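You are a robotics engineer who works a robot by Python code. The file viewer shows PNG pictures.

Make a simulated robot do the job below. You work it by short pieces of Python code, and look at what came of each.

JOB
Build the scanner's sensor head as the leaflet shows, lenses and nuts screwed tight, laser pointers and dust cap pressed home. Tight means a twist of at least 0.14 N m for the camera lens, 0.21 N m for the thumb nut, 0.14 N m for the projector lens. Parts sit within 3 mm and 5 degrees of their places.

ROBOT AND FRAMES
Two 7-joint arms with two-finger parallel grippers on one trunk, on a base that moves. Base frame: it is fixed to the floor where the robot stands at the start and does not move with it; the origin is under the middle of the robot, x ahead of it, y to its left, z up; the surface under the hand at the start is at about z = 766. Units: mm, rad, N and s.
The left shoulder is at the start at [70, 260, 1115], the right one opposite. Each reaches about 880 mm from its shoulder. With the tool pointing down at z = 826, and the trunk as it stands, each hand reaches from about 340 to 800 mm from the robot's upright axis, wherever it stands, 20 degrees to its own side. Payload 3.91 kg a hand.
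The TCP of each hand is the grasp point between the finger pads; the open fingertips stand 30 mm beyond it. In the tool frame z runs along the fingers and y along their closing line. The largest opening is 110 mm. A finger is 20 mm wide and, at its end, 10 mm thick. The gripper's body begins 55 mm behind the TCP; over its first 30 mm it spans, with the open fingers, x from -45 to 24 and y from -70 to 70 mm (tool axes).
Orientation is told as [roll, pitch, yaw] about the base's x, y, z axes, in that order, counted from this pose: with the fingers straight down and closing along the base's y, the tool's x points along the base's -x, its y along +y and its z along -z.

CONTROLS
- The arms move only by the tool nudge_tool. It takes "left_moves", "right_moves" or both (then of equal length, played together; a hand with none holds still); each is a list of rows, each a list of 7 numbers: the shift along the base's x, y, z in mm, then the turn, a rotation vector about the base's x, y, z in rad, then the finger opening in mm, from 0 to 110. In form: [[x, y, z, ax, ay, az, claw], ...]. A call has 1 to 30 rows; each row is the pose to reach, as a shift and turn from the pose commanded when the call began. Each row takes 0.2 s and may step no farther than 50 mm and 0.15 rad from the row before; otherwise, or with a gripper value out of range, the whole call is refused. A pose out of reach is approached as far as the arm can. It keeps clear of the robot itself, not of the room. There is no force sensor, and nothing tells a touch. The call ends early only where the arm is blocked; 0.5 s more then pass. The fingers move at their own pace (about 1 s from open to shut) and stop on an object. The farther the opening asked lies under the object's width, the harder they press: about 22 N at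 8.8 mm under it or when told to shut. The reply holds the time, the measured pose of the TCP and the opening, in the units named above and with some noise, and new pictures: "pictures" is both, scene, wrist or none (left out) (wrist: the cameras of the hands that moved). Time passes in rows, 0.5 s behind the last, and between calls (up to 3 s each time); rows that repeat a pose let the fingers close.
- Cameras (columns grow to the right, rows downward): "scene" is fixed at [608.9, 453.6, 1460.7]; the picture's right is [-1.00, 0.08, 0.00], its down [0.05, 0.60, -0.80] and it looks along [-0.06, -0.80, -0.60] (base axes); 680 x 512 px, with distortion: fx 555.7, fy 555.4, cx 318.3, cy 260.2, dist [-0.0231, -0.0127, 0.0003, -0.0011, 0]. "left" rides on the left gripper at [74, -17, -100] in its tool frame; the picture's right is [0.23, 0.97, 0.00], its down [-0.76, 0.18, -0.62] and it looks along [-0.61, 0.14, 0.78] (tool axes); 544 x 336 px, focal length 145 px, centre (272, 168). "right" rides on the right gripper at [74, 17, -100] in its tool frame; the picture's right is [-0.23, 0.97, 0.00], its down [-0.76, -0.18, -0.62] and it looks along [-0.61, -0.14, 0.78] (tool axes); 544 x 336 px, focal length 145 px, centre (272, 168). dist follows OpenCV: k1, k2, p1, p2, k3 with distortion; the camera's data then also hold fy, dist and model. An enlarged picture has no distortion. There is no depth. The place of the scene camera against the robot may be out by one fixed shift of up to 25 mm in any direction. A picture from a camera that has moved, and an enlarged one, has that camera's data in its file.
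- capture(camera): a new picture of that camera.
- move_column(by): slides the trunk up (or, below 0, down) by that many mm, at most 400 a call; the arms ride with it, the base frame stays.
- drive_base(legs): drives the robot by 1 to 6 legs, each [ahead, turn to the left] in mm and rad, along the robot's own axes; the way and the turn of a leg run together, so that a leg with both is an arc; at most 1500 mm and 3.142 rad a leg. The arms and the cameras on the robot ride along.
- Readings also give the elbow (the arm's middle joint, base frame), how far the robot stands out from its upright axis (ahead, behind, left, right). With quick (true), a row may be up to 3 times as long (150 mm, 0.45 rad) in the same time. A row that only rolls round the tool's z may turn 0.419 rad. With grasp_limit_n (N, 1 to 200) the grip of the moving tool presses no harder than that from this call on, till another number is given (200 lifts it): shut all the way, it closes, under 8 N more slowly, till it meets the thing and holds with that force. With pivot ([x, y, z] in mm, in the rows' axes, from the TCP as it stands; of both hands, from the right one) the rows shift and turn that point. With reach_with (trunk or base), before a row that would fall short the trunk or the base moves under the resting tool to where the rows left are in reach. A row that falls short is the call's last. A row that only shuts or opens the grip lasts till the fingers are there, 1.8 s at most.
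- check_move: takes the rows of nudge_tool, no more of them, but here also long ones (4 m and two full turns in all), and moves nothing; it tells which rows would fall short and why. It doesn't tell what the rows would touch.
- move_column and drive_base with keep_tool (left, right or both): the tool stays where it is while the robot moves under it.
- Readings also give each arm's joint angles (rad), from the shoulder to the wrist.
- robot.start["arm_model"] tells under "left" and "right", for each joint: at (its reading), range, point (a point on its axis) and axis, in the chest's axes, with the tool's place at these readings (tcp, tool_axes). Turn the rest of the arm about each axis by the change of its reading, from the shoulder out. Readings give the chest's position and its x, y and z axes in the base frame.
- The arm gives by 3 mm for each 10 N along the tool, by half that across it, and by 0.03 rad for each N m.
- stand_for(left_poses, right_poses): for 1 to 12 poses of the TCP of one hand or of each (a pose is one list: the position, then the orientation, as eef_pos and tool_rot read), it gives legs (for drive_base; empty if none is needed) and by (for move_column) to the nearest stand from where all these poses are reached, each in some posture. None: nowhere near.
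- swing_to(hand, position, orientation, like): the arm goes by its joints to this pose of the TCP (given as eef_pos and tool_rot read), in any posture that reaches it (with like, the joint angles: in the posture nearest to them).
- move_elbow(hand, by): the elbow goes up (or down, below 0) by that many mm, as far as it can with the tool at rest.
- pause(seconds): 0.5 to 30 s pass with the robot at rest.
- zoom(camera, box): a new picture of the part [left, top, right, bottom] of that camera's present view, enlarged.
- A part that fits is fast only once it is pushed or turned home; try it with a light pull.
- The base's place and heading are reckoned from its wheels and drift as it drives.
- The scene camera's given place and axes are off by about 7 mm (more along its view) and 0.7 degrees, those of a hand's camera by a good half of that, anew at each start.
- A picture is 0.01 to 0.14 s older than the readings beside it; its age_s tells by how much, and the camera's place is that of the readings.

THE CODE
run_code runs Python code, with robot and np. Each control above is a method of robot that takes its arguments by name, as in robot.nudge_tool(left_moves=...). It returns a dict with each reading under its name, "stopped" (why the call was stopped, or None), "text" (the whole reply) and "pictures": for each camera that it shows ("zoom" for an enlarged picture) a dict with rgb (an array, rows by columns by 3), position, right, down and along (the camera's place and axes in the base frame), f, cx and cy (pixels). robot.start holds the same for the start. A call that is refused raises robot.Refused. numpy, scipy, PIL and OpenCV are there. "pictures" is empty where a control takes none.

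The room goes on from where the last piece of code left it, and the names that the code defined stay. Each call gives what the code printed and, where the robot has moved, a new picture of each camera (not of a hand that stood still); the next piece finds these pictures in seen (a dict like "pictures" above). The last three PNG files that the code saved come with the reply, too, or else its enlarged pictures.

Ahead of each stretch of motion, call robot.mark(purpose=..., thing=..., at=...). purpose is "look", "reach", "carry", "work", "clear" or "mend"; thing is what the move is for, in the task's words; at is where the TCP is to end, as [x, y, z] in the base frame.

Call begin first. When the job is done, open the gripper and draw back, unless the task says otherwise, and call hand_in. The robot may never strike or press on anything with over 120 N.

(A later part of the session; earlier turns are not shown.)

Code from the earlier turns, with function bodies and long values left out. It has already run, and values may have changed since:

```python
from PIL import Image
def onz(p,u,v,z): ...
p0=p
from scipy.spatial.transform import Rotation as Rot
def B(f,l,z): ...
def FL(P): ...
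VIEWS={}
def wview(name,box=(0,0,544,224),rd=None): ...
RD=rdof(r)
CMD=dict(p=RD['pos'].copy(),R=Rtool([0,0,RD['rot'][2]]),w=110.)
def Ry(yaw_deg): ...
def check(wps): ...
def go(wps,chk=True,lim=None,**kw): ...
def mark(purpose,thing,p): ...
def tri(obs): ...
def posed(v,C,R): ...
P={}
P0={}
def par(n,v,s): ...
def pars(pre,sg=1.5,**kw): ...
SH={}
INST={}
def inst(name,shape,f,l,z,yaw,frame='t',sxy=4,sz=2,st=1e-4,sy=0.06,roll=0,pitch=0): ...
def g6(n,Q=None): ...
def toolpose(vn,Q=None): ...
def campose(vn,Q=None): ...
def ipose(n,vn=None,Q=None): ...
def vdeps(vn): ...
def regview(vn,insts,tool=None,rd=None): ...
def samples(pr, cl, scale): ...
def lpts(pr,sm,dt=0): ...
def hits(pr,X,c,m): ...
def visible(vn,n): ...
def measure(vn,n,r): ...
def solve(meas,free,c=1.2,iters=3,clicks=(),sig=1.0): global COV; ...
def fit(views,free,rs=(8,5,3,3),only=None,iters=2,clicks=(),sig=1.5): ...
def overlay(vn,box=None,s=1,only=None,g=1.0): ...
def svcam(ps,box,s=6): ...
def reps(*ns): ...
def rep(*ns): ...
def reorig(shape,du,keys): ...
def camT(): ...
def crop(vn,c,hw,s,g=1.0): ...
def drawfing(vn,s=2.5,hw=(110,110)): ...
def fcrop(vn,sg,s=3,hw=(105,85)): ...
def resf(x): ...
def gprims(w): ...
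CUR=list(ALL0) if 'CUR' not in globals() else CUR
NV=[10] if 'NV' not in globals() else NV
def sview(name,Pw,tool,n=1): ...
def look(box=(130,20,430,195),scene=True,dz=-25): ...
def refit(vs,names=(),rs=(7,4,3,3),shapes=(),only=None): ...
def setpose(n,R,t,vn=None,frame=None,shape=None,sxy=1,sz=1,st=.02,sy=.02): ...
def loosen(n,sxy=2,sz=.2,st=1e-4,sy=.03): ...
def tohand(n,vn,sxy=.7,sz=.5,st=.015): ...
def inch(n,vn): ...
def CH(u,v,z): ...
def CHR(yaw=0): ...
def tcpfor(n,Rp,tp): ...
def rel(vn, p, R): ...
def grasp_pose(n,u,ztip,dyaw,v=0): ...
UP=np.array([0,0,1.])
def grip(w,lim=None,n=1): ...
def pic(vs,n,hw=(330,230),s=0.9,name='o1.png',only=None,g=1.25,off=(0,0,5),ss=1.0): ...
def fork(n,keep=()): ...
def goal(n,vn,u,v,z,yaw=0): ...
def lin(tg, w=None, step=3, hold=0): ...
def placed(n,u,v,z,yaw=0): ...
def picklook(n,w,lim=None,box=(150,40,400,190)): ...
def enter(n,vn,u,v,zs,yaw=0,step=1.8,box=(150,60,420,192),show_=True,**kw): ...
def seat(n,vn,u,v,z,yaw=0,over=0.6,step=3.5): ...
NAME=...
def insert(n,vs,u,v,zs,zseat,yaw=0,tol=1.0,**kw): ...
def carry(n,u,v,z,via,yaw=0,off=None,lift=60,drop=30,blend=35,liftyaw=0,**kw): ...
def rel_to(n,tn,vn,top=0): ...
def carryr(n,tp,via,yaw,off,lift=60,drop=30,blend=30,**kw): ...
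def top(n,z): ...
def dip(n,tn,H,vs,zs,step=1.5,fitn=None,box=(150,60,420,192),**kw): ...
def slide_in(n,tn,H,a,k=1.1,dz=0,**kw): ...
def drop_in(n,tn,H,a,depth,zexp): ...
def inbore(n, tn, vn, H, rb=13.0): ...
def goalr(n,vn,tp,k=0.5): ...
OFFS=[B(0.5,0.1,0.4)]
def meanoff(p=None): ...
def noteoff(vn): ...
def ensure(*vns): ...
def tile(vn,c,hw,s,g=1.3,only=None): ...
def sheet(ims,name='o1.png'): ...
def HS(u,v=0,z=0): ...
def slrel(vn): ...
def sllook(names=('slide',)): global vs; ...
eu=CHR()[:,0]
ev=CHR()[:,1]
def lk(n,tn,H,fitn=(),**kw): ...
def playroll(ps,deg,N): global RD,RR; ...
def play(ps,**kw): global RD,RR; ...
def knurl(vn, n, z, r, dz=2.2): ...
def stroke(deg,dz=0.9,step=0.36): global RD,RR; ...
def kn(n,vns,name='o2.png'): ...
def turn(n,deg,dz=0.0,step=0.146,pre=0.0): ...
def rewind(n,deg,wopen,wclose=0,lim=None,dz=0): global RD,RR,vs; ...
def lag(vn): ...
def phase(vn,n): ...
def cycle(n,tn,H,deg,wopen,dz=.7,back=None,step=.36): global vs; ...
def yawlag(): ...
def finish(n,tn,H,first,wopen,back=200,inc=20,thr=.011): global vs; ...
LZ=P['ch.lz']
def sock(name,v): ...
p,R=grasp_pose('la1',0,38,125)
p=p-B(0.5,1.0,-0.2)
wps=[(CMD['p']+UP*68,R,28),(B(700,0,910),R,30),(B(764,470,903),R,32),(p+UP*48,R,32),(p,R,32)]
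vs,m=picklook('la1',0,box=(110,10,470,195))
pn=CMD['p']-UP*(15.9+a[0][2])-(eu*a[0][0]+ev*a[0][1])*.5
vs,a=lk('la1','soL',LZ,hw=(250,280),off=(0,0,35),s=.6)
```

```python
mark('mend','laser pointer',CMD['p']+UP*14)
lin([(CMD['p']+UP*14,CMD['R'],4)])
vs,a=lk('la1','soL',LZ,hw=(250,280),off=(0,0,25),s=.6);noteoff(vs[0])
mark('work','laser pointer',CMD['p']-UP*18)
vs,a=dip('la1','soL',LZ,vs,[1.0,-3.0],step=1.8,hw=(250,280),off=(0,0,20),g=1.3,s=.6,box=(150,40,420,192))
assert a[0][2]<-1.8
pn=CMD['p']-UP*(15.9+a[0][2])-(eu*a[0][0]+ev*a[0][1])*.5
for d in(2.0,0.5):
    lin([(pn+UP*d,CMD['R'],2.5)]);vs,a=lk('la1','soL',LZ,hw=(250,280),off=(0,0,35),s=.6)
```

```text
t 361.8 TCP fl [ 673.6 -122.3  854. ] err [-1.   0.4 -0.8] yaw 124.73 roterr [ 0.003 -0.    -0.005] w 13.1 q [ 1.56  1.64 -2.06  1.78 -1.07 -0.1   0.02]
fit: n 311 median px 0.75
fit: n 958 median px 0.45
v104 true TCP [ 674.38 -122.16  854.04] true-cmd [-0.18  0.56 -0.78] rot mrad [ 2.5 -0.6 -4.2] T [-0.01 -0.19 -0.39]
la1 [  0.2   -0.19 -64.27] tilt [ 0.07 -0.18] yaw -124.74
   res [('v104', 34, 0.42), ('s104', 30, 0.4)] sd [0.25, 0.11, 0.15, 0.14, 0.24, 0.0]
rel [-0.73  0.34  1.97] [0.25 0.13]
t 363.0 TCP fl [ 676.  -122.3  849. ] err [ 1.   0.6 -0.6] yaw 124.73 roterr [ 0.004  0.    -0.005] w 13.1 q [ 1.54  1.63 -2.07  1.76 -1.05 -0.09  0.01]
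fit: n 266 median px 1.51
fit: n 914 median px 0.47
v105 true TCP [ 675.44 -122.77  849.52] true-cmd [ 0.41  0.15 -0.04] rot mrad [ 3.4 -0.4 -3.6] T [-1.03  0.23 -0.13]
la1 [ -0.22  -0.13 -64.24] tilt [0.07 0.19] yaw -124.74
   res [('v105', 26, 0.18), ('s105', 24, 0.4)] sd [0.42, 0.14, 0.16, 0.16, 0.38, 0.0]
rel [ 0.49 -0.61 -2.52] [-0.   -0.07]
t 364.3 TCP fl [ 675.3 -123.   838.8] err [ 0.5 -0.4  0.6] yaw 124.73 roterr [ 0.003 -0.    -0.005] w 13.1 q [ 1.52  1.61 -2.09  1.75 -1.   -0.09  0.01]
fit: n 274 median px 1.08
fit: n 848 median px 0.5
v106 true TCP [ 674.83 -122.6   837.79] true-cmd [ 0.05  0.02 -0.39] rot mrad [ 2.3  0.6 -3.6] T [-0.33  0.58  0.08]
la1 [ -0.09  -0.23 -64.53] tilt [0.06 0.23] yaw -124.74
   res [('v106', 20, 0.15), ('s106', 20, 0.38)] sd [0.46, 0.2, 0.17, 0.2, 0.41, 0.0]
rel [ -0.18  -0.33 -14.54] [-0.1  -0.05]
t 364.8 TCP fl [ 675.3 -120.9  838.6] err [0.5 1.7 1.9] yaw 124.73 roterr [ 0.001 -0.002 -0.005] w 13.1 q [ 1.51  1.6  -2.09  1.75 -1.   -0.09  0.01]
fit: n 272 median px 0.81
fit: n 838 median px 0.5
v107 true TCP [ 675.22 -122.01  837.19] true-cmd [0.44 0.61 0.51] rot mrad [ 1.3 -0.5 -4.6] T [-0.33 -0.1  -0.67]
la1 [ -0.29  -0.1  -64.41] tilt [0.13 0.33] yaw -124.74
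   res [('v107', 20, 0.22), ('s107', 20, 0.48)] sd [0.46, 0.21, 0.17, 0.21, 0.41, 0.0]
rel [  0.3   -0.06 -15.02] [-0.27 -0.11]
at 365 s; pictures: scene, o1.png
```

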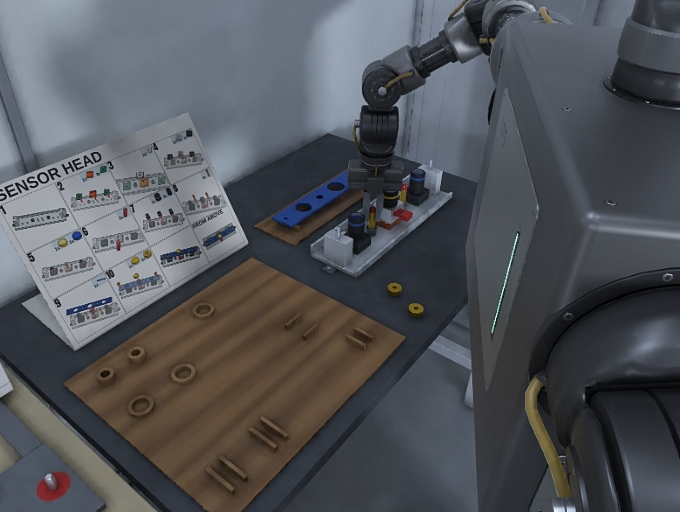

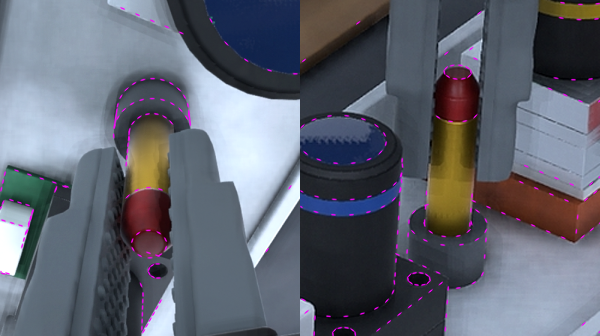

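```python
pn=CMD['p'].copy();pn[2]=836.75
lin([(pn-UP*7.6,CMD['R'],1.5)],hold=2)
vs,a=lk('la1','soL',LZ,hw=(250,280),off=(0,0,35),s=.6)
pn[2]=toolpose(vs[0])[1][2]+0.45
lin([(pn-UP*1,CMD['R'],2.2),(pn+UP*1.8,CMD['R'],1.0)])
vs,a=lk('la1','soL',LZ,hw=(250,280),off=(0,0,35),s=.6)
```

```text
t 366.5 TCP fl [ 675.  -123.   836.5] err [ 0.2 -0.4  7.4] yaw 124.73 roterr [ 0.001 -0.002 -0.005] w 13.1 q [ 1.51  1.6  -2.1   1.74 -0.98 -0.09  0.01]
fit: n 273 median px 0.77
fit: n 829 median px 0.48
v108 true TCP [ 674.97 -122.31  836.38] true-cmd [0.19 0.31 7.23] rot mrad [ 0.6 -3.3 -5.8] T [0.54 0.16 0.18]
la1 [ -0.03  -0.13 -64.56] tilt [0.13 0.18] yaw -124.74
   res [('v108', 19, 0.23), ('s108', 18, 0.41)] sd [0.47, 0.23, 0.17, 0.22, 0.42, 0.0]
rel [  0.1   -0.17 -15.98] [-0.19 -0.18]
t 368.0 TCP fl [ 675.1 -123.2  836.5] err [ 0.4 -0.6 -2.1] yaw 124.9 roterr [ 0.003 -0.001 -0.002] w 13.1 q [ 1.51  1.61 -2.09  1.75 -0.99 -0.1   0.01]
fit: n 256 median px 1.1
fit: n 830 median px 0.47
v109 true TCP [ 675.23 -122.58  836.68] true-cmd [ 0.45  0.04 -1.95] rot mrad [ 2.5 -0.4 -2. ] T [0.62 0.56 0.  ]
la1 [ -0.06  -0.13 -64.83] tilt [0.2  0.37] yaw -124.74
   res [('v109', 19, 0.22), ('s109', 19, 0.25)] sd [0.47, 0.22, 0.17, 0.22, 0.42, 0.0]
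rel [  0.2   -0.34 -15.95] [-0.28 -0.06]
at 368 s; pictures: scene, o1.png
```

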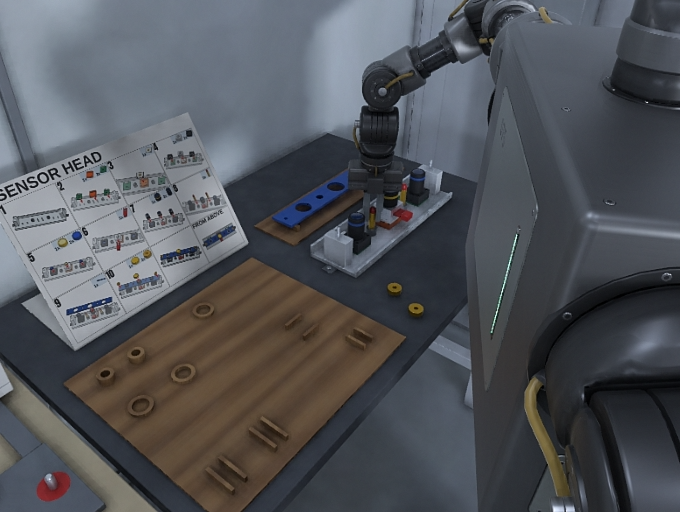

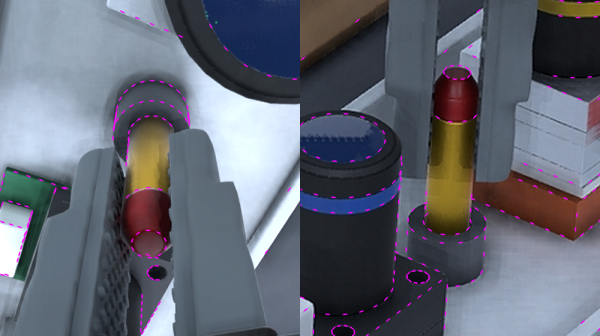

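```python
mark('clear','laser pointer',CMD['p']+UP*60)
grip(28)
fork('la1');inst('la1','laser',0,P['ch.la'],0.1,0,frame='ch',sxy=.3,sz=.5,st=.004,sy=1e-4)
vs=look(box=(150,40,420,192),dz=-35);refit(vs,['la1']);pic(vs,'la1',hw=(250,280),off=(0,0,35),s=.6)
```

```text
t 368.8 TCP fl [ 674.4 -122.9  838.2] err [-0.4 -0.3 -0.4] yaw 124.9 roterr [ 0.003 -0.001 -0.002] w 28.2 q [ 1.51  1.61 -2.08  1.75 -1.   -0.09  0.01]
fit: n 284 median px 0.84
fit: n 892 median px 0.48
v110 true TCP [ 675.26 -122.56  838.34] true-cmd [ 0.48  0.05 -0.29] rot mrad [ 3.3 -1.5 -3.1] T [ 0.1  -0.1  -0.47]
la1 [ 0.01 64.07  0.02] tilt [0.01 0.01] yaw 0.0
   res [('v110', 41, 0.26), ('s110', 34, 0.39)] sd [0.13, 0.19, 0.16, 0.17, 0.13, 0.0]
at 369 s; pictures: scene, right, o1.png
```

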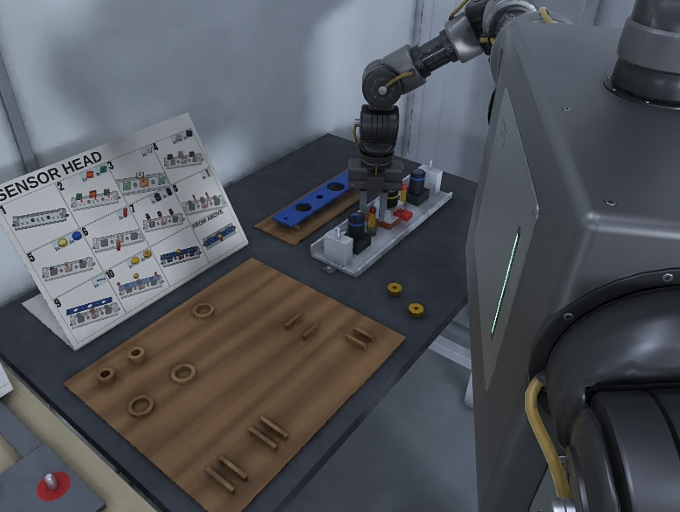

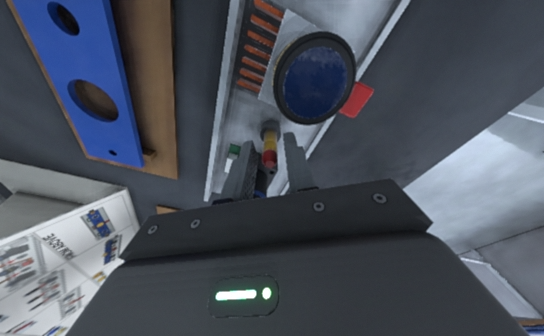

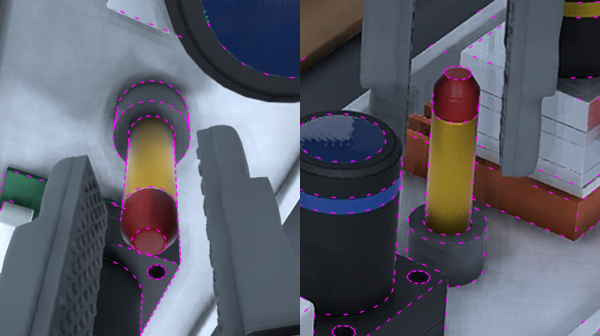

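```python
pars('cap',1.5,r=24,h=12,rt=22)
SH['cap']=lambda s:[('cyl',0,0,s.r,0,s.h-1.2,'tvb')]
par('cap:z',765.6,.4);P0['cap:x']=P['cap:x'];P0['cap:y']=P['cap:y']
cv=['v2','v3','c51','c84'];ensure(*cv)
fit(cv,lambda k:k.startswith('cap'),only=['cap'],rs=(14,10,6,4));reps('cap');rep('cap')
c=top('cap',6);sheet([tile('c51',c,(190,130),1.2),tile('c84',c,(190,130),1.2),tile('v3',c,(110,110),1.4)])
def pv(k): return posed(VIEWS[k],*campose(k))
print('leaflet foot',FL(onz(pv('v3'),2*458.5,2*228.5,768)).round(),FL(onz(pv('v3'),2*273,2*279,767)).round(),FL(onz(pv('v1'),2*710,2*349,768)).round())
Sx=posed(dict(p0),*campose('s0'));print('top right',FL(tri([(Sx,(459,27)),(pv('v3'),(-10,2*379))])).round())
print('wall',FL(onz(pv('v3'),2*240,2*288,765.6)).round(),FL(onz(pv('v3'),2*130,2*150,765.6)).round(),FL(onz(pv('v1'),2*212,2*404,765.6)).round())
pp,Rp=grasp_pose('plate',0,-6,90);print(FL(pp))
for dz in(0,60,130):
    u=UP*dz
    print(dz,check([(CMD['p']+UP*65+u,CMD['R'],60),(pp+UP*90+u,Rp,80),(pp+u,Rp,80),(pp+UP*100+u,Rp,80),(CH(0,0,125)+u,Rp,80),(CH(0,0,78)+u,Rp,80)]))
```

```text
fit: n 109 median px 0.85
cap r=24.13 h=11.94 rt=22.00
cap [1026.22    7.3   762.7 ] tilt [0. 0.] yaw 0.0
leaflet foot [865.  73. 768.] [1055.   71.  767.] [866.  73. 768.]
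top right [1010.   71. 1027.]
wall [1093.   70.  766.] [1100.  -37.  766.] [1095. -491.  766.]
[ 849.02024319 -216.23096414  804.21854437]
0 True
CHECK: right hand would fall short: row 3 (row 3: joint 1 at its end (1 is at the shoulder); short by 50.0 mm and 0.0 rad; another posture of the arm reaches the last pose; with reach_with the robot looks for a place from which the rows are in reach)
60 False
130 True
at 369 s; pictures: scene, o1.png
```

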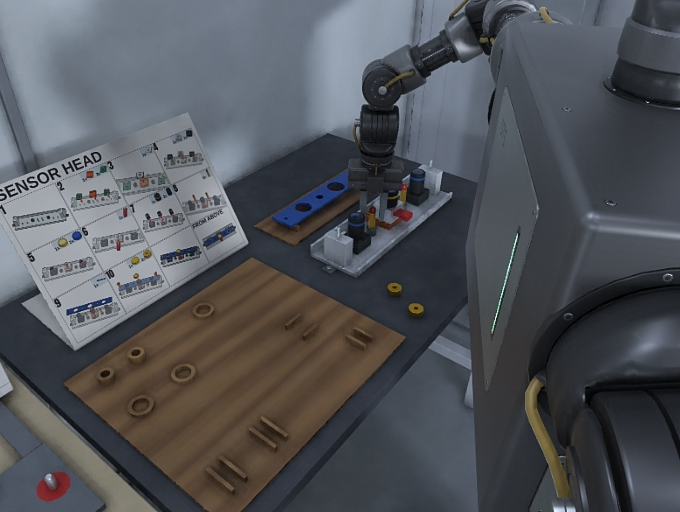

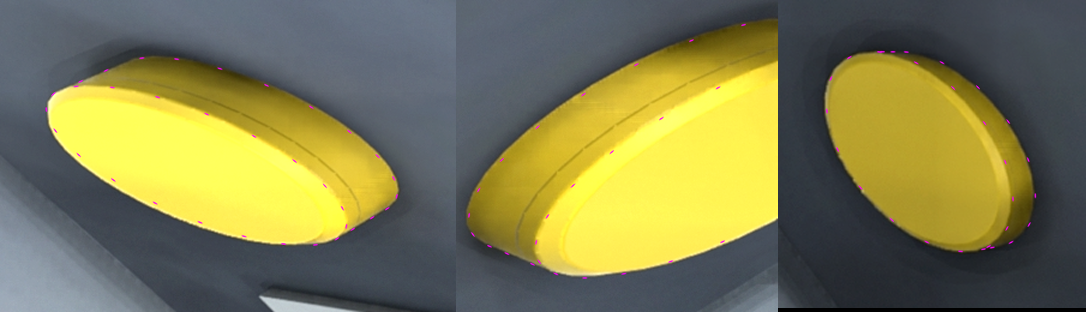

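```python
p=pp-B(0.6,-0.2,0.0)
wps=[(CMD['p']+UP*66,CMD['R'],40),(B(800,-195,900),Ry(100),70),(p+UP*50,Rp,76),(p,Rp,76)]
mark('reach','blue front plate',p)
go(wps,blend=22,vmax=45)
def plook(names=('plate',),ends=True):
    global vs
    NV[0]+=1;vn='v%d'%NV[0];wview(vn,(110,0,470,195),RD);regview(vn,CUR);VIEWS[vn]['cmd']=dict(CMD);vs=[vn]
    c=RD['pos']-UP*25
    for k,dv in zip('lmr',(160,0,-160)):
        sn='s%s%d'%(k,NV[0]);sview(sn,c+ev*dv,vn);vs.append(sn)
    return vs
grip(30)
plook();fork('plate',keep=vs);loosen('plate',sz=.3,st=.004,sy=.02);refit(vs,['plate']);noteoff(vs[0]);m=fork('plate');tohand('plate',vs[0],st=.01);rep('plate')
R_,t_=ipose(m);sheet([tile(vs[0],t_,(420,330),.6,1.2),tile(vs[2],t_,(300,200),1,1.2)])
```

```text
t 371.9 TCP fl [ 847.4 -215.9  803.6] err [-1.1  0.2 -0.6] yaw 90.58 roterr [-0.001  0.001 -0.004] w 76.3 q [ 1.13  0.98 -2.26  0.29 -0.79  0.84  0.26]
t 372.9 TCP fl [ 847.6 -216.3  803.6] err [-0.8 -0.3 -0.6] yaw 90.58 roterr [-0.001  0.003 -0.004] w 57.9 q [ 1.13  0.98 -2.27  0.28 -0.78  0.85  0.27]
fit: n 81 median px 0.8
fit: n 1072 median px 0.31
v111 true TCP [ 848.66 -216.49  803.31] true-cmd [ 0.24 -0.46 -0.91] rot mrad [-0.7  2.4 -3. ] T [ 0.34 -0.72  0.22]
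plate [ 848.94 -216.2   783.13] tilt [0.04 0.08] yaw 0.79
   res [('v111', 58, 0.73), ('sl111', 84, 0.11), ('sm111', 108, 0.11), ('sr111', 64, 0.08)] sd [0.09, 0.11, 0.08, 0.03, 0.13, 0.04]
plate [  0.3   -0.33 -20.18] tilt [-0.06 -0.07] yaw -89.82
at 373 s; pictures: scene, right, o1.png
```

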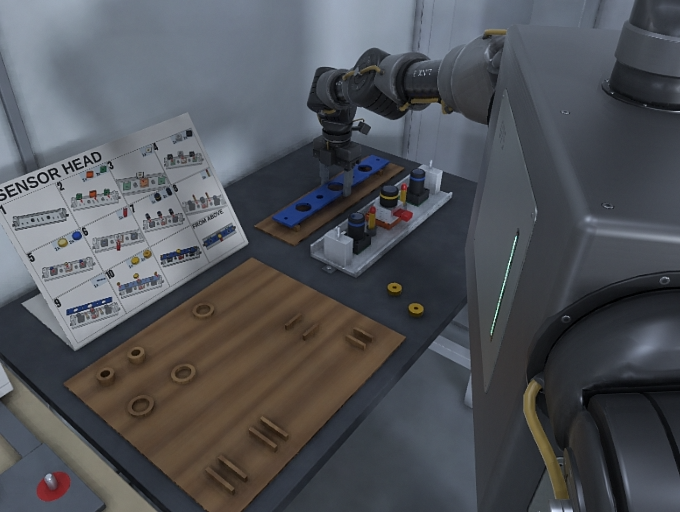

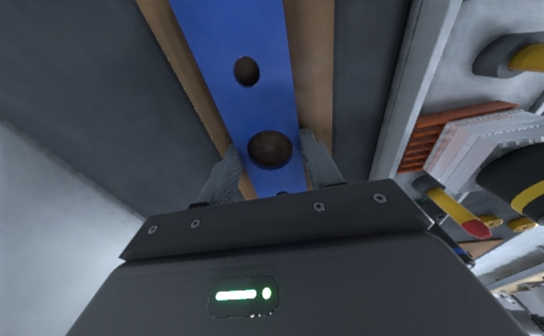

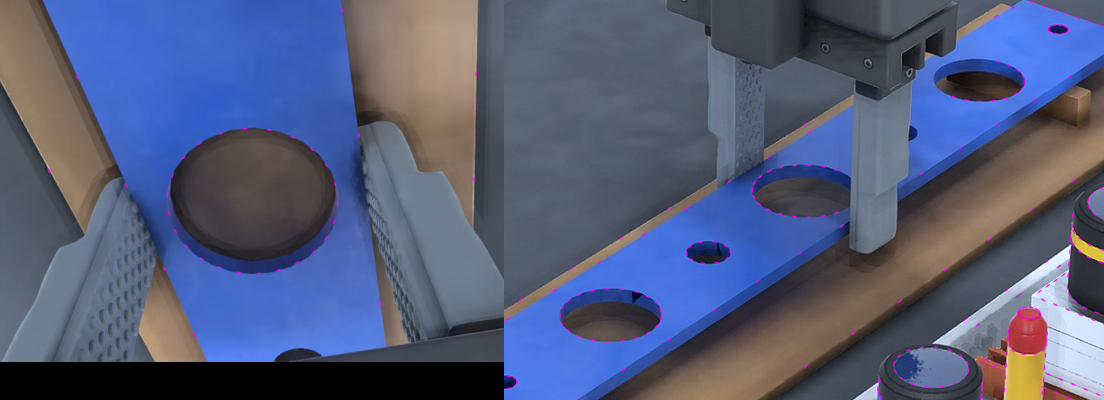

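```python
import inspect
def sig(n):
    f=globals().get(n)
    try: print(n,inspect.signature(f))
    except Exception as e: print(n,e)
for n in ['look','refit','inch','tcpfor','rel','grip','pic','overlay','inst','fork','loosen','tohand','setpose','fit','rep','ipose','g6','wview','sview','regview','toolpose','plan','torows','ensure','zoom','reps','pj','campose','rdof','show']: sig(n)
print(CMD, FL(CMD['p']))
print(meanoff(), OFFS[-8:])
print(list(SH.keys()))
print(CUR)
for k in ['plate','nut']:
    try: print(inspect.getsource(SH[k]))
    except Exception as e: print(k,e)
print({k:round(float(v),2) if np.isscalar(v) else v for k,v in P.items() if any(s in k for s in ['plate','pl_','nut','cap','stud','post'])} if isinstance(P,dict) else type(P))
s=robot.capture(camera='scene')['pictures']['scene'];Image.fromarray(s['rgb']).resize((1360,1024),Image.LANCZOS).save('o1.png')
s=robot.capture(camera='right')['pictures']['right'];Image.fromarray(s['rgb']).resize((1088,672),Image.LANCZOS).save('o2.png')
```

```text
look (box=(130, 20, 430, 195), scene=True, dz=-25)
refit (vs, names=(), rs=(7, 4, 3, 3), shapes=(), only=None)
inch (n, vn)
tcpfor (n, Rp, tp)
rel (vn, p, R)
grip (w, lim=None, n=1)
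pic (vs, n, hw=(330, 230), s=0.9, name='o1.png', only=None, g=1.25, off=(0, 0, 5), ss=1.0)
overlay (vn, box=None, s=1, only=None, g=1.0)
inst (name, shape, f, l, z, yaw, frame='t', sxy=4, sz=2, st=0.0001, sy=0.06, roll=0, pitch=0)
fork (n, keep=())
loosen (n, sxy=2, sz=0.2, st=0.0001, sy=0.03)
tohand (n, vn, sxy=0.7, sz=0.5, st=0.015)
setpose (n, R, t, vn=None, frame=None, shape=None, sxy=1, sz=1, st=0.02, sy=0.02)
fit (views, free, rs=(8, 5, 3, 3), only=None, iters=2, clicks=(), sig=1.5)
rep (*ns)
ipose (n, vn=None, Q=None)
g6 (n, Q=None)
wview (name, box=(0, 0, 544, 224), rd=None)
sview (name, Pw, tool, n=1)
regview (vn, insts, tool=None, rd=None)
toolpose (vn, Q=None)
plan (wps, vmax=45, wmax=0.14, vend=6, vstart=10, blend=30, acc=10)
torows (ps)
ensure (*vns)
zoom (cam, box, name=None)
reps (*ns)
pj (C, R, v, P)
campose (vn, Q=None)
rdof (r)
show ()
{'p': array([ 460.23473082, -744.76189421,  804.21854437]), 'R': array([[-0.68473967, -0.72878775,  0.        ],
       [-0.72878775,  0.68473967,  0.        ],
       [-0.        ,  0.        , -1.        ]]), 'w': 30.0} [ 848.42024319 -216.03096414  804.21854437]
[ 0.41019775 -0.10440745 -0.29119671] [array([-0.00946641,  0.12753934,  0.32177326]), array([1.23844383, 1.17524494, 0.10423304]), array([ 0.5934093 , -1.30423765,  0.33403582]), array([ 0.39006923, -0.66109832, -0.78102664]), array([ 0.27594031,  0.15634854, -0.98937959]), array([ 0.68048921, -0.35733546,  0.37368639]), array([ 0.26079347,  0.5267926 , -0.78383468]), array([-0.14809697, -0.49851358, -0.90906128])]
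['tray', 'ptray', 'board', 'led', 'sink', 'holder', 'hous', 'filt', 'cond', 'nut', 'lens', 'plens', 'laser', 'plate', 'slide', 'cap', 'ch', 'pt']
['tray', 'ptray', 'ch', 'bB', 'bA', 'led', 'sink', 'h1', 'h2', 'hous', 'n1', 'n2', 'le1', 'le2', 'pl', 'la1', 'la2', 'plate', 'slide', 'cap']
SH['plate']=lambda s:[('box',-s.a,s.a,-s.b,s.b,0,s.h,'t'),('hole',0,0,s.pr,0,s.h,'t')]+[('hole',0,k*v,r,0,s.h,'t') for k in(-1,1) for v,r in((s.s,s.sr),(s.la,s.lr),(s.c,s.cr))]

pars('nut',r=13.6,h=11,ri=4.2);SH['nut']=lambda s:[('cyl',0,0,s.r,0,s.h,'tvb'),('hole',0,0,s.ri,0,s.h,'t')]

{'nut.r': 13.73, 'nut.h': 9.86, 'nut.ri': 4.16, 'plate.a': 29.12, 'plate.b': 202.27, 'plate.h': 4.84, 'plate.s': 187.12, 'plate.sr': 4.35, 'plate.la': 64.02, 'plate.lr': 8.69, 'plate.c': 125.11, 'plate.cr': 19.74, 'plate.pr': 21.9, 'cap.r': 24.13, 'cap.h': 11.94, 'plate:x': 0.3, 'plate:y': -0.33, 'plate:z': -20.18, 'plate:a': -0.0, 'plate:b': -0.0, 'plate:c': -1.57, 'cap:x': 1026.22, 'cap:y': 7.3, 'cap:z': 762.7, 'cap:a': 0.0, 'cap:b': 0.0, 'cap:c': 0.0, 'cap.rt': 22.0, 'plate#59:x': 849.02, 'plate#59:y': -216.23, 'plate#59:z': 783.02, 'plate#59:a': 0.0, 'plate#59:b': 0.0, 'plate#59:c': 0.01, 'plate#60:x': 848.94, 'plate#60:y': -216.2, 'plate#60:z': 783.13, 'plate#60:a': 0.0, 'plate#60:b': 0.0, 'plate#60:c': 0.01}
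at 373 s; pictures: o1.png, o2.png
```

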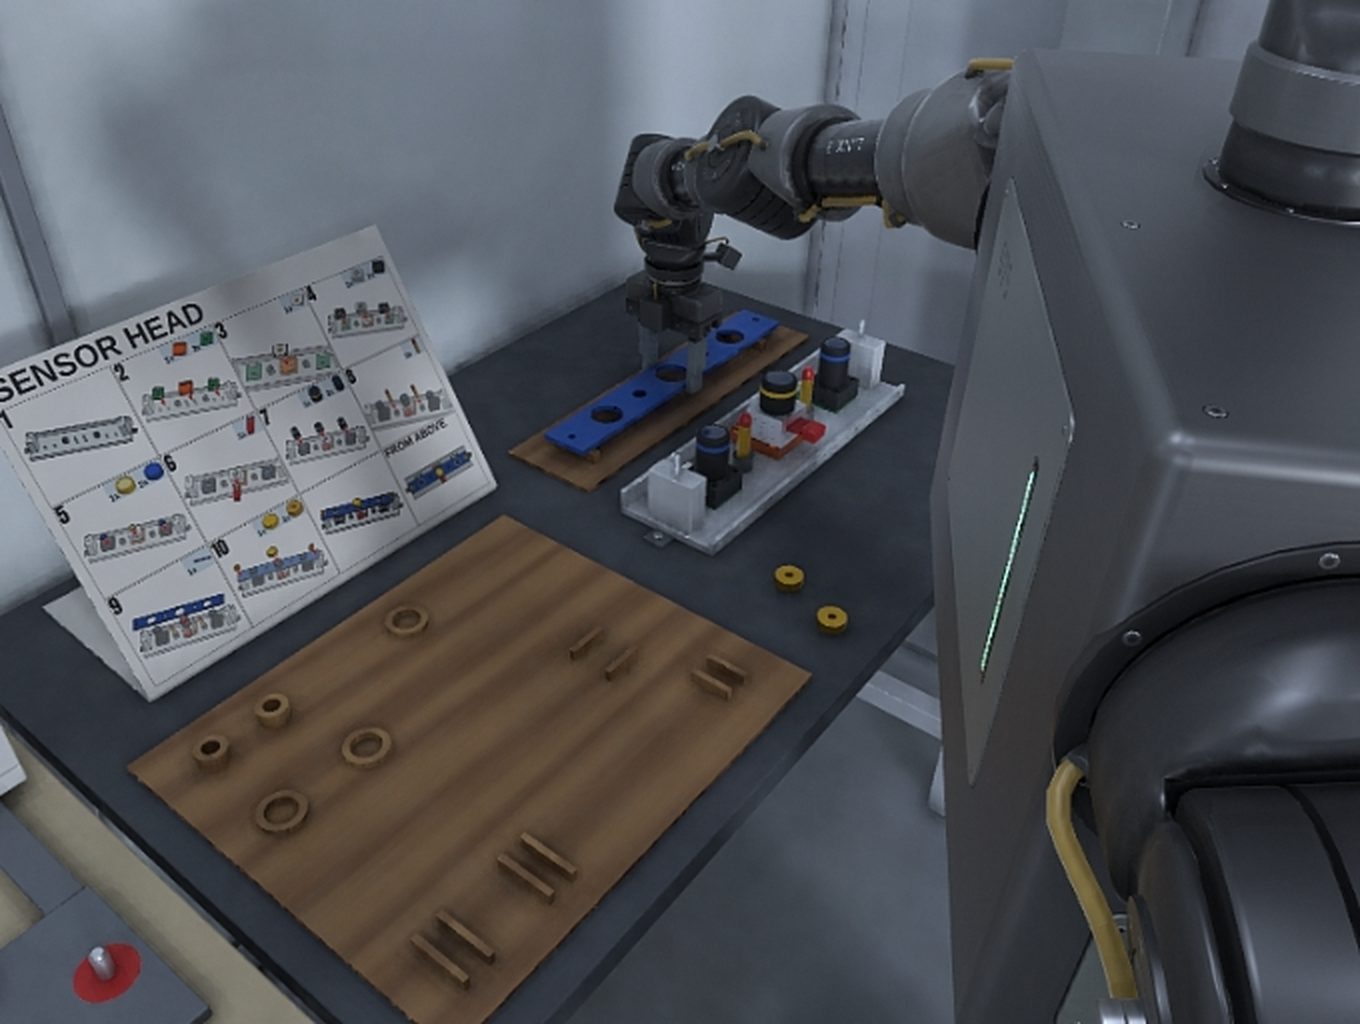

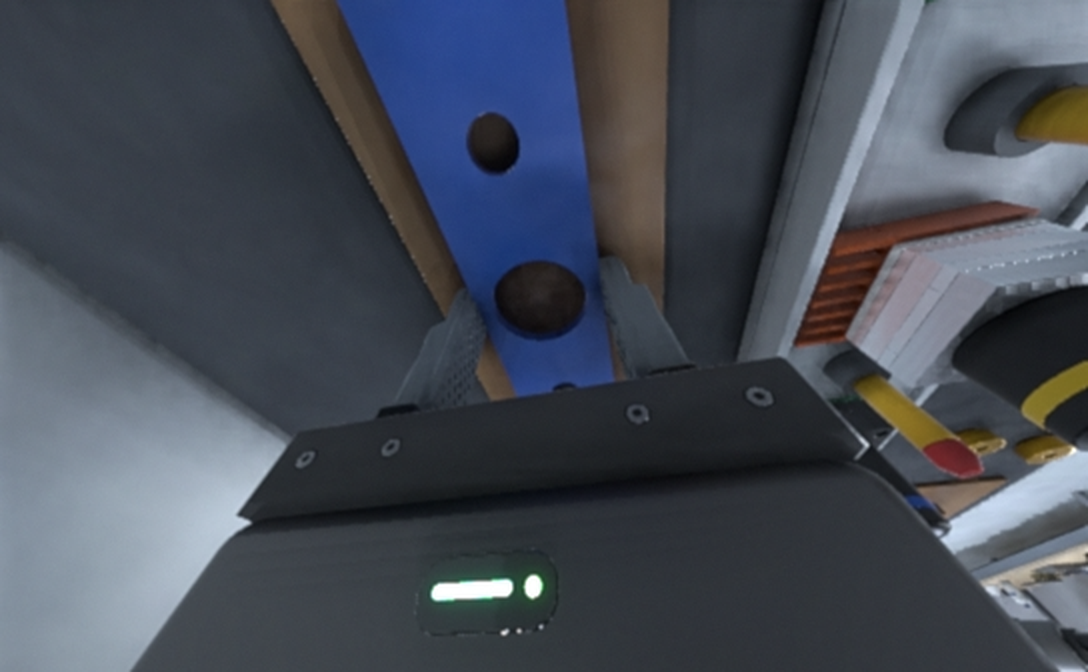

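```python
for n in ['slide','hous','pl','le1','le2','la1','la2','h1','h2']:
    print(n,INST[n],g6(n).round(2))
print({k:round(float(v),2) for k,v in P.items() if k.split('.')[0] in ('slide','hous','plens','lens','laser','ch') and '.' in k})
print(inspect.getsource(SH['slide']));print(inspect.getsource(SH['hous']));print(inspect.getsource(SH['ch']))
p,R=tcpfor('plate',CHR(0),CH(0,0,89));print(FL(p),R)
Image.new('RGB',(8,8)).save('o1.png')
```

```text
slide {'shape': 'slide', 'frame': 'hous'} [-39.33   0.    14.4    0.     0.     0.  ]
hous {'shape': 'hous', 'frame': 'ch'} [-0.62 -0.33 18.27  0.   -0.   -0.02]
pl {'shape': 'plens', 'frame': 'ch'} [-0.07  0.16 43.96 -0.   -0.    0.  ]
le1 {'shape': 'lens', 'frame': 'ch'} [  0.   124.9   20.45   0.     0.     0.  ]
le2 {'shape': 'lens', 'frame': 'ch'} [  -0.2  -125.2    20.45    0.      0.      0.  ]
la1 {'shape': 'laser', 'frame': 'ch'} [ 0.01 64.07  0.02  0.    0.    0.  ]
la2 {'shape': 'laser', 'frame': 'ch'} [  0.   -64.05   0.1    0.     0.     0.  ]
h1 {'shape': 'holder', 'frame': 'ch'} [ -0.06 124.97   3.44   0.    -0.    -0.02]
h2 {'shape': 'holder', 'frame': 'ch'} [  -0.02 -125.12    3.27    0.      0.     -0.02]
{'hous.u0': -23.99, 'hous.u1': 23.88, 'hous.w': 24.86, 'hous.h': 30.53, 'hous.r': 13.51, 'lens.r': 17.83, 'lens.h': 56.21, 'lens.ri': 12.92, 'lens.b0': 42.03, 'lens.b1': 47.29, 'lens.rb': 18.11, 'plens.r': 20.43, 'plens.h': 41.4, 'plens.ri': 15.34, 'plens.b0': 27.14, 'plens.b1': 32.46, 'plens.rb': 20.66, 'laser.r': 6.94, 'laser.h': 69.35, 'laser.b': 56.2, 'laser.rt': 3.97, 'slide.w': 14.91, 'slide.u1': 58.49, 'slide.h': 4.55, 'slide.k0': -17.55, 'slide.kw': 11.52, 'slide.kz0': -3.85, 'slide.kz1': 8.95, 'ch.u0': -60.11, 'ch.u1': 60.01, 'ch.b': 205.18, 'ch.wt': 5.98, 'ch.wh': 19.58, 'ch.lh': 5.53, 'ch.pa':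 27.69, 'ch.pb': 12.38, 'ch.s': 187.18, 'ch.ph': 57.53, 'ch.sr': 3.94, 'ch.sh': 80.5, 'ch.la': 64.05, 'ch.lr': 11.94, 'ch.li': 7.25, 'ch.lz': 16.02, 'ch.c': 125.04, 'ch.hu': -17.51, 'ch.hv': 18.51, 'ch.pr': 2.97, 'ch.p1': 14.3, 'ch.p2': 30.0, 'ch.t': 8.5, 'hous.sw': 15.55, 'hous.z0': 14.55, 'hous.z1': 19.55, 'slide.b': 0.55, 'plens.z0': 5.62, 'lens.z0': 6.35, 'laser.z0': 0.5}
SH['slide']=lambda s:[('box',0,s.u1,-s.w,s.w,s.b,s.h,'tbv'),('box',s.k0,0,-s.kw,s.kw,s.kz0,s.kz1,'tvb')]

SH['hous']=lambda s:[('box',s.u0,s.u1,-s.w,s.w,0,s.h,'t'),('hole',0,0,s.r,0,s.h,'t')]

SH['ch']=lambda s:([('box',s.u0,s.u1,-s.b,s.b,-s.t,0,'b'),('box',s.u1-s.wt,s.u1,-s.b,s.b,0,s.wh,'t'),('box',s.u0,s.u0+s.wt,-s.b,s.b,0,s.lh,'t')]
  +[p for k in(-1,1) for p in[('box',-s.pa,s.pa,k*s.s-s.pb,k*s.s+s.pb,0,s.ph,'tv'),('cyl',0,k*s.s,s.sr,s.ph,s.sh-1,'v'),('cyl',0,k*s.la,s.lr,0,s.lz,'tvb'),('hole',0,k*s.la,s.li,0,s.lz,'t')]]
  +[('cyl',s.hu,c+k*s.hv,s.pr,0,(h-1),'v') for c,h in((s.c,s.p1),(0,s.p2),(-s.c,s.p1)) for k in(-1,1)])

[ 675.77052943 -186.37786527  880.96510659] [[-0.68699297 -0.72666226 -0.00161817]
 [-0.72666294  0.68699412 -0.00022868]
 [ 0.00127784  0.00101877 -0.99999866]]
at 373 s; pictures: o1.png
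```

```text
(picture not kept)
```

```python
carry('plate',0,0,89.5,[],off=meanoff(),lift=100,drop=28,blend=30)
plook();refit(vs,['plate']);print(inch('plate',vs[0]));rep('plate')
ims=[tile(vs[1],CH(0,165,80),(230,200),1.0),tile(vs[2],CH(0,0,80),(200,200),1.0),tile(vs[3],CH(0,-165,80),(200,200),1.0)]
sheet(ims,'o1.png')
Image.fromarray(overlay(vs[0],None,1,g=1.3)).save('o2.png')
```

```text
t 376.7 TCP fl [ 676.3 -185.5  880.9] err [ 0.9  1.1 -0.9] yaw 90.58 roterr [ 0.     0.002 -0.   ] w 57.9 q [ 1.37  1.73 -1.8   1.65 -1.14 -0.    0.42]
fit: n 72 median px 1.2
fit: n 1212 median px 0.44
v112 true TCP [ 676.09 -186.37  880.91] true-cmd [ 0.69  0.22 -0.84] rot mrad [ 2.4 -0.5 -0.2] T [0.01 0.16 0.01]
plate [  0.22  -0.13 -20.26] tilt [ 0.06 -0.01] yaw -89.81
   res [('v112', 55, 0.82), ('sl112', 89, 0.19), ('sm112', 104, 0.21), ('sr112', 60, 0.16)] sd [0.05, 0.05, 0.12, 0.17, 0.06, 0.05]
(array([ 0.13744155, -0.02664231, 88.86507727]), array([ 0.06677736,  0.08494825, -0.00358639]))
plate [  0.22  -0.13 -20.26] tilt [ 0.06 -0.01] yaw -89.81
at 377 s; pictures: scene, right, o1.png
```

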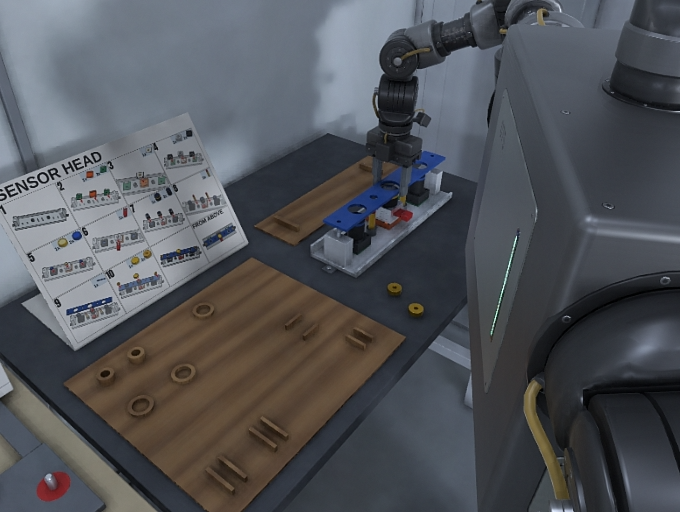

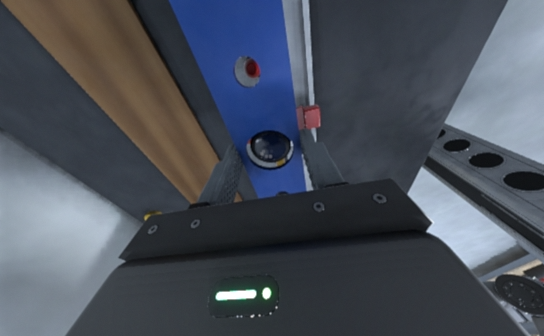

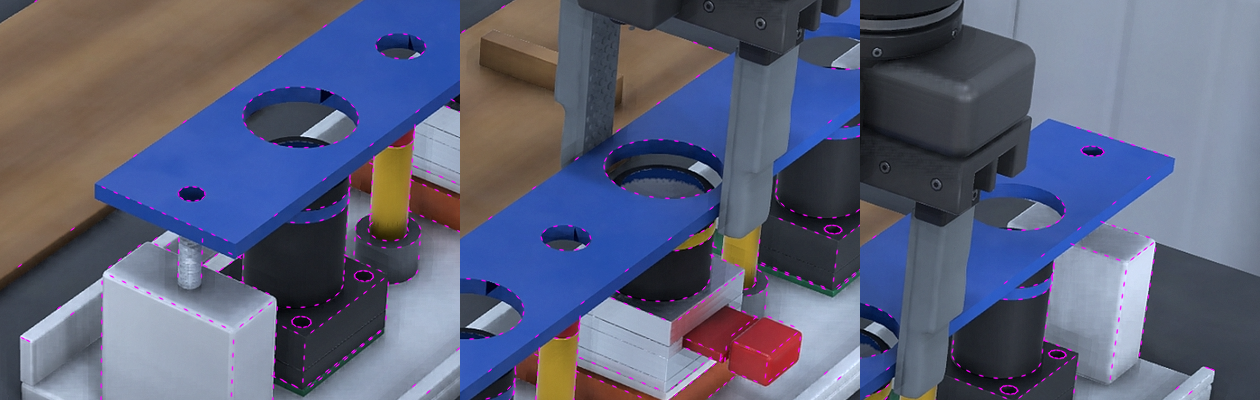

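```python
noteoff(vs[0])
p,R=goal('plate',vs[0],0,0,77.5);print(p-CMD['p'],Rot.from_matrix(R@CMD['R'].T).as_rotvec())
print(check([(p,R,30),(p-UP*21,R,30)]))
mark('carry',NAME['plate'],p-UP*20)
lin([(p+UP*7,R,4),(p,R,2.5)])
plook();refit(vs,['plate']);print(inch('plate',vs[0]));rep('plate')
ims=[tile(vs[1],CH(0,165,80),(230,200),1.0),tile(vs[2],CH(0,0,80),(200,200),1.0),tile(vs[3],CH(0,-165,80),(200,200),1.0)]
sheet(ims,'o1.png')
```

```text
[ -0.08764945   0.15129033 -11.36501573] [-0.00186458 -0.00028261  0.00006346]
True
t 378.1 TCP fl [ 675.1 -185.1  870.3] err [-0.1  1.5 -0.1] yaw 90.58 roterr [ 0.     0.003 -0.001] w 57.9 q [ 1.35  1.71 -1.83  1.65 -1.1  -0.01  0.43]
fit: n 93 median px 0.88
fit: n 1213 median px 0.39
v113 true TCP [ 675.36 -185.26  869.92] true-cmd [ 0.13  1.28 -0.47] rot mrad [1.4 2.5 0. ] T [ 0.31  0.2  -0.54]
plate [  0.32  -0.32 -20.45] tilt [0.05 0.01] yaw -89.83
   res [('v113', 58, 0.86), ('sl113', 90, 0.16), ('sm113', 106, 0.2), ('sr113', 62, 0.15)] sd [0.05, 0.05, 0.11, 0.17, 0.06, 0.05]
(array([-0.42454346,  1.1544466 , 77.68740741]), array([-0.06702612,  0.16413385, -0.00208191]))
plate [  0.32  -0.32 -20.45] tilt [0.05 0.01] yaw -89.83
at 378 s; pictures: scene, right, o1.png
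```

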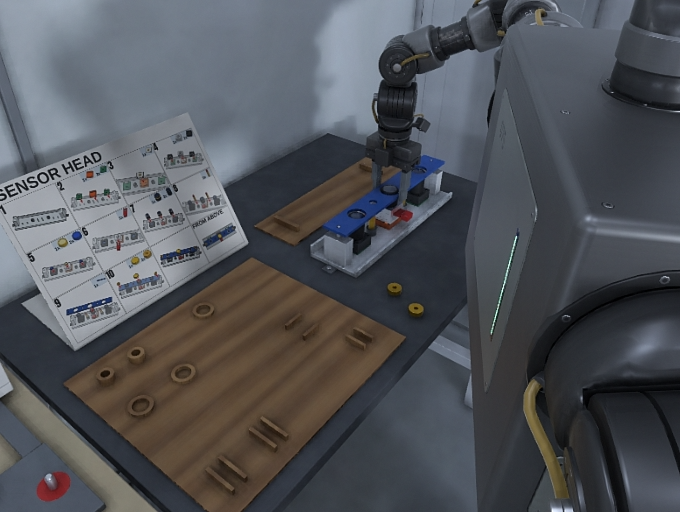

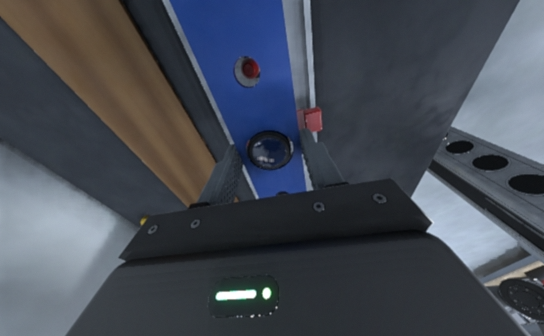

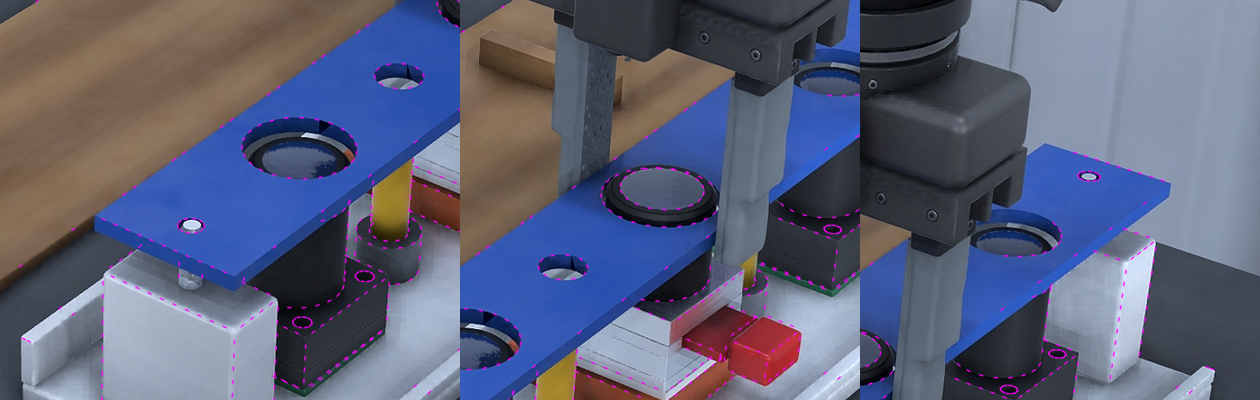

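```python
ims=[tile(vs[1],CH(0,187,72),(70,70),3.0,only=['ch']),tile(vs[2],CH(0,0,82),(90,70),2.6,only=['ch']),tile(vs[3],CH(0,-187,75),(60,60),3.0,only=['ch'])]
sheet(ims,'o1.png')
print(RD['pos'],CMD['p'],FL(RD['pos']),FL(CMD['p']))
```

```text
[ 357.1 -602.1  870.3] [ 356.14184634 -603.24297339  870.39128757] [ 675.13004755 -185.05198969  870.3       ] [ 675.23478552 -186.53976541  870.39128757]
at 378 s; pictures: o1.png
```

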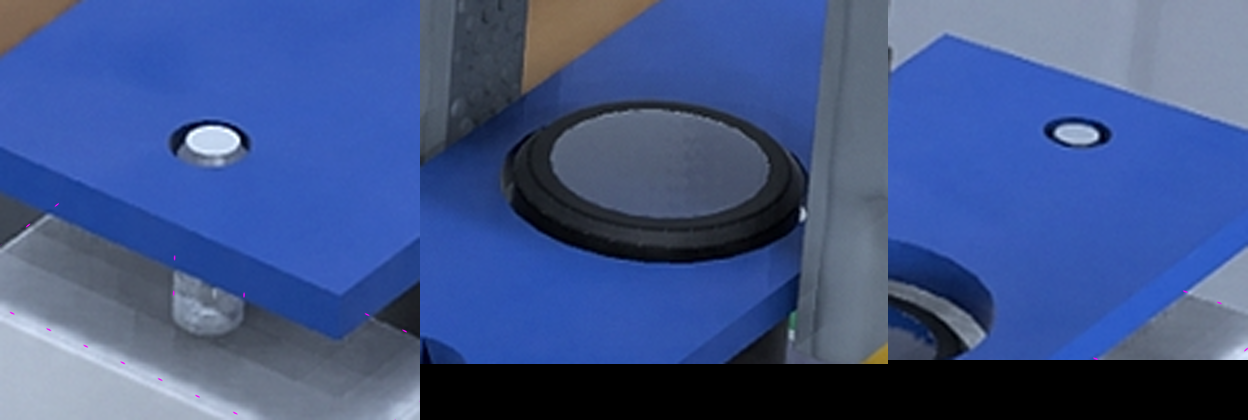

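```python
p=CMD['p']-ev*0.7+eu*0.2-UP*(77.69-57.0);R=CMD['R']
mark('carry',NAME['plate'],p)
lin([(p+UP*16,R,2.5),(p+UP*4,R,4),(p,R,2)])
plook();refit(vs,['plate']);print(inch('plate',vs[0]));rep('plate')
ims=[tile(vs[1],CH(0,165,60),(230,200),1.0),tile(vs[2],CH(0,0,60),(200,200),1.0),tile(vs[3],CH(0,-165,60),(200,200),1.0)]
sheet(ims,'o1.png')
```

```text
t 379.6 TCP fl [ 674.6 -187.   850.8] err [-0.8  0.3  1.1] yaw 90.75 roterr [ 0.002 -0.001  0.002] w 57.9 q [ 1.32  1.69 -1.88  1.61 -1.01  0.    0.42]
fit: n 125 median px 1.4
fit: n 1283 median px 0.47
v114 true TCP [ 676.39 -186.31  851.49] true-cmd [0.95 0.92 1.79] rot mrad [3.2 0.1 1.4] T [ 0.91 -0.55  0.19]
plate [  0.29  -0.38 -20.45] tilt [0.15 0.01] yaw -89.88
   res [('v114', 48, 0.99), ('sl114', 69, 0.22), ('sm114', 77, 0.35), ('sr114', 44, 0.32)] sd [0.05, 0.06, 0.12, 0.2, 0.06, 0.05]
(array([ 0.69487135,  0.09216553, 59.25157242]), array([0.03402684, 0.12279609, 0.02364902]))
plate [  0.29  -0.38 -20.45] tilt [0.15 0.01] yaw -89.88
at 380 s; pictures: scene, right, o1.png
```

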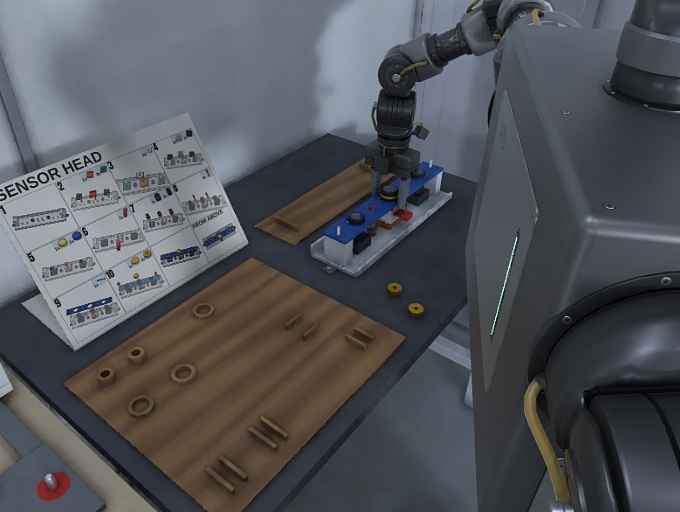

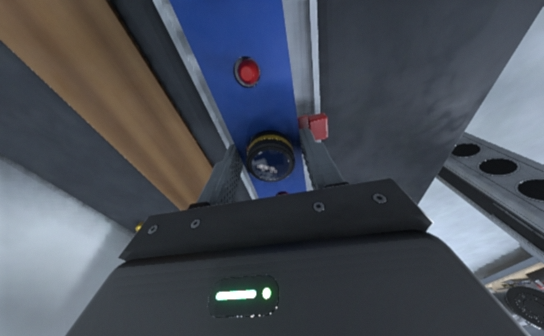

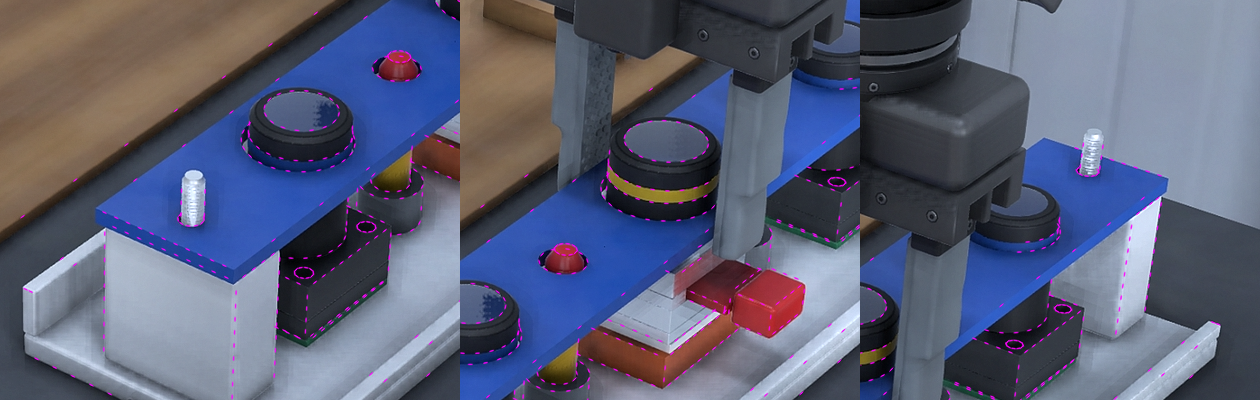

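```python
ims=[tile(vs[1],CH(0,195,58),(110,80),3.4,only=['xx'],g=1.5),tile(vs[3],CH(-10,-182,58),(75,70),3.6,only=['xx'],g=1.5)]
sheet(ims,'o1.png')
ims=[tile(vs[1],CH(0,195,58),(110,80),3.4,g=1.5),tile(vs[3],CH(-10,-182,58),(75,70),3.6,g=1.5)]
sheet(ims,'o2.png')
```

```text
at 380 s; pictures: o1.png, o2.png
```

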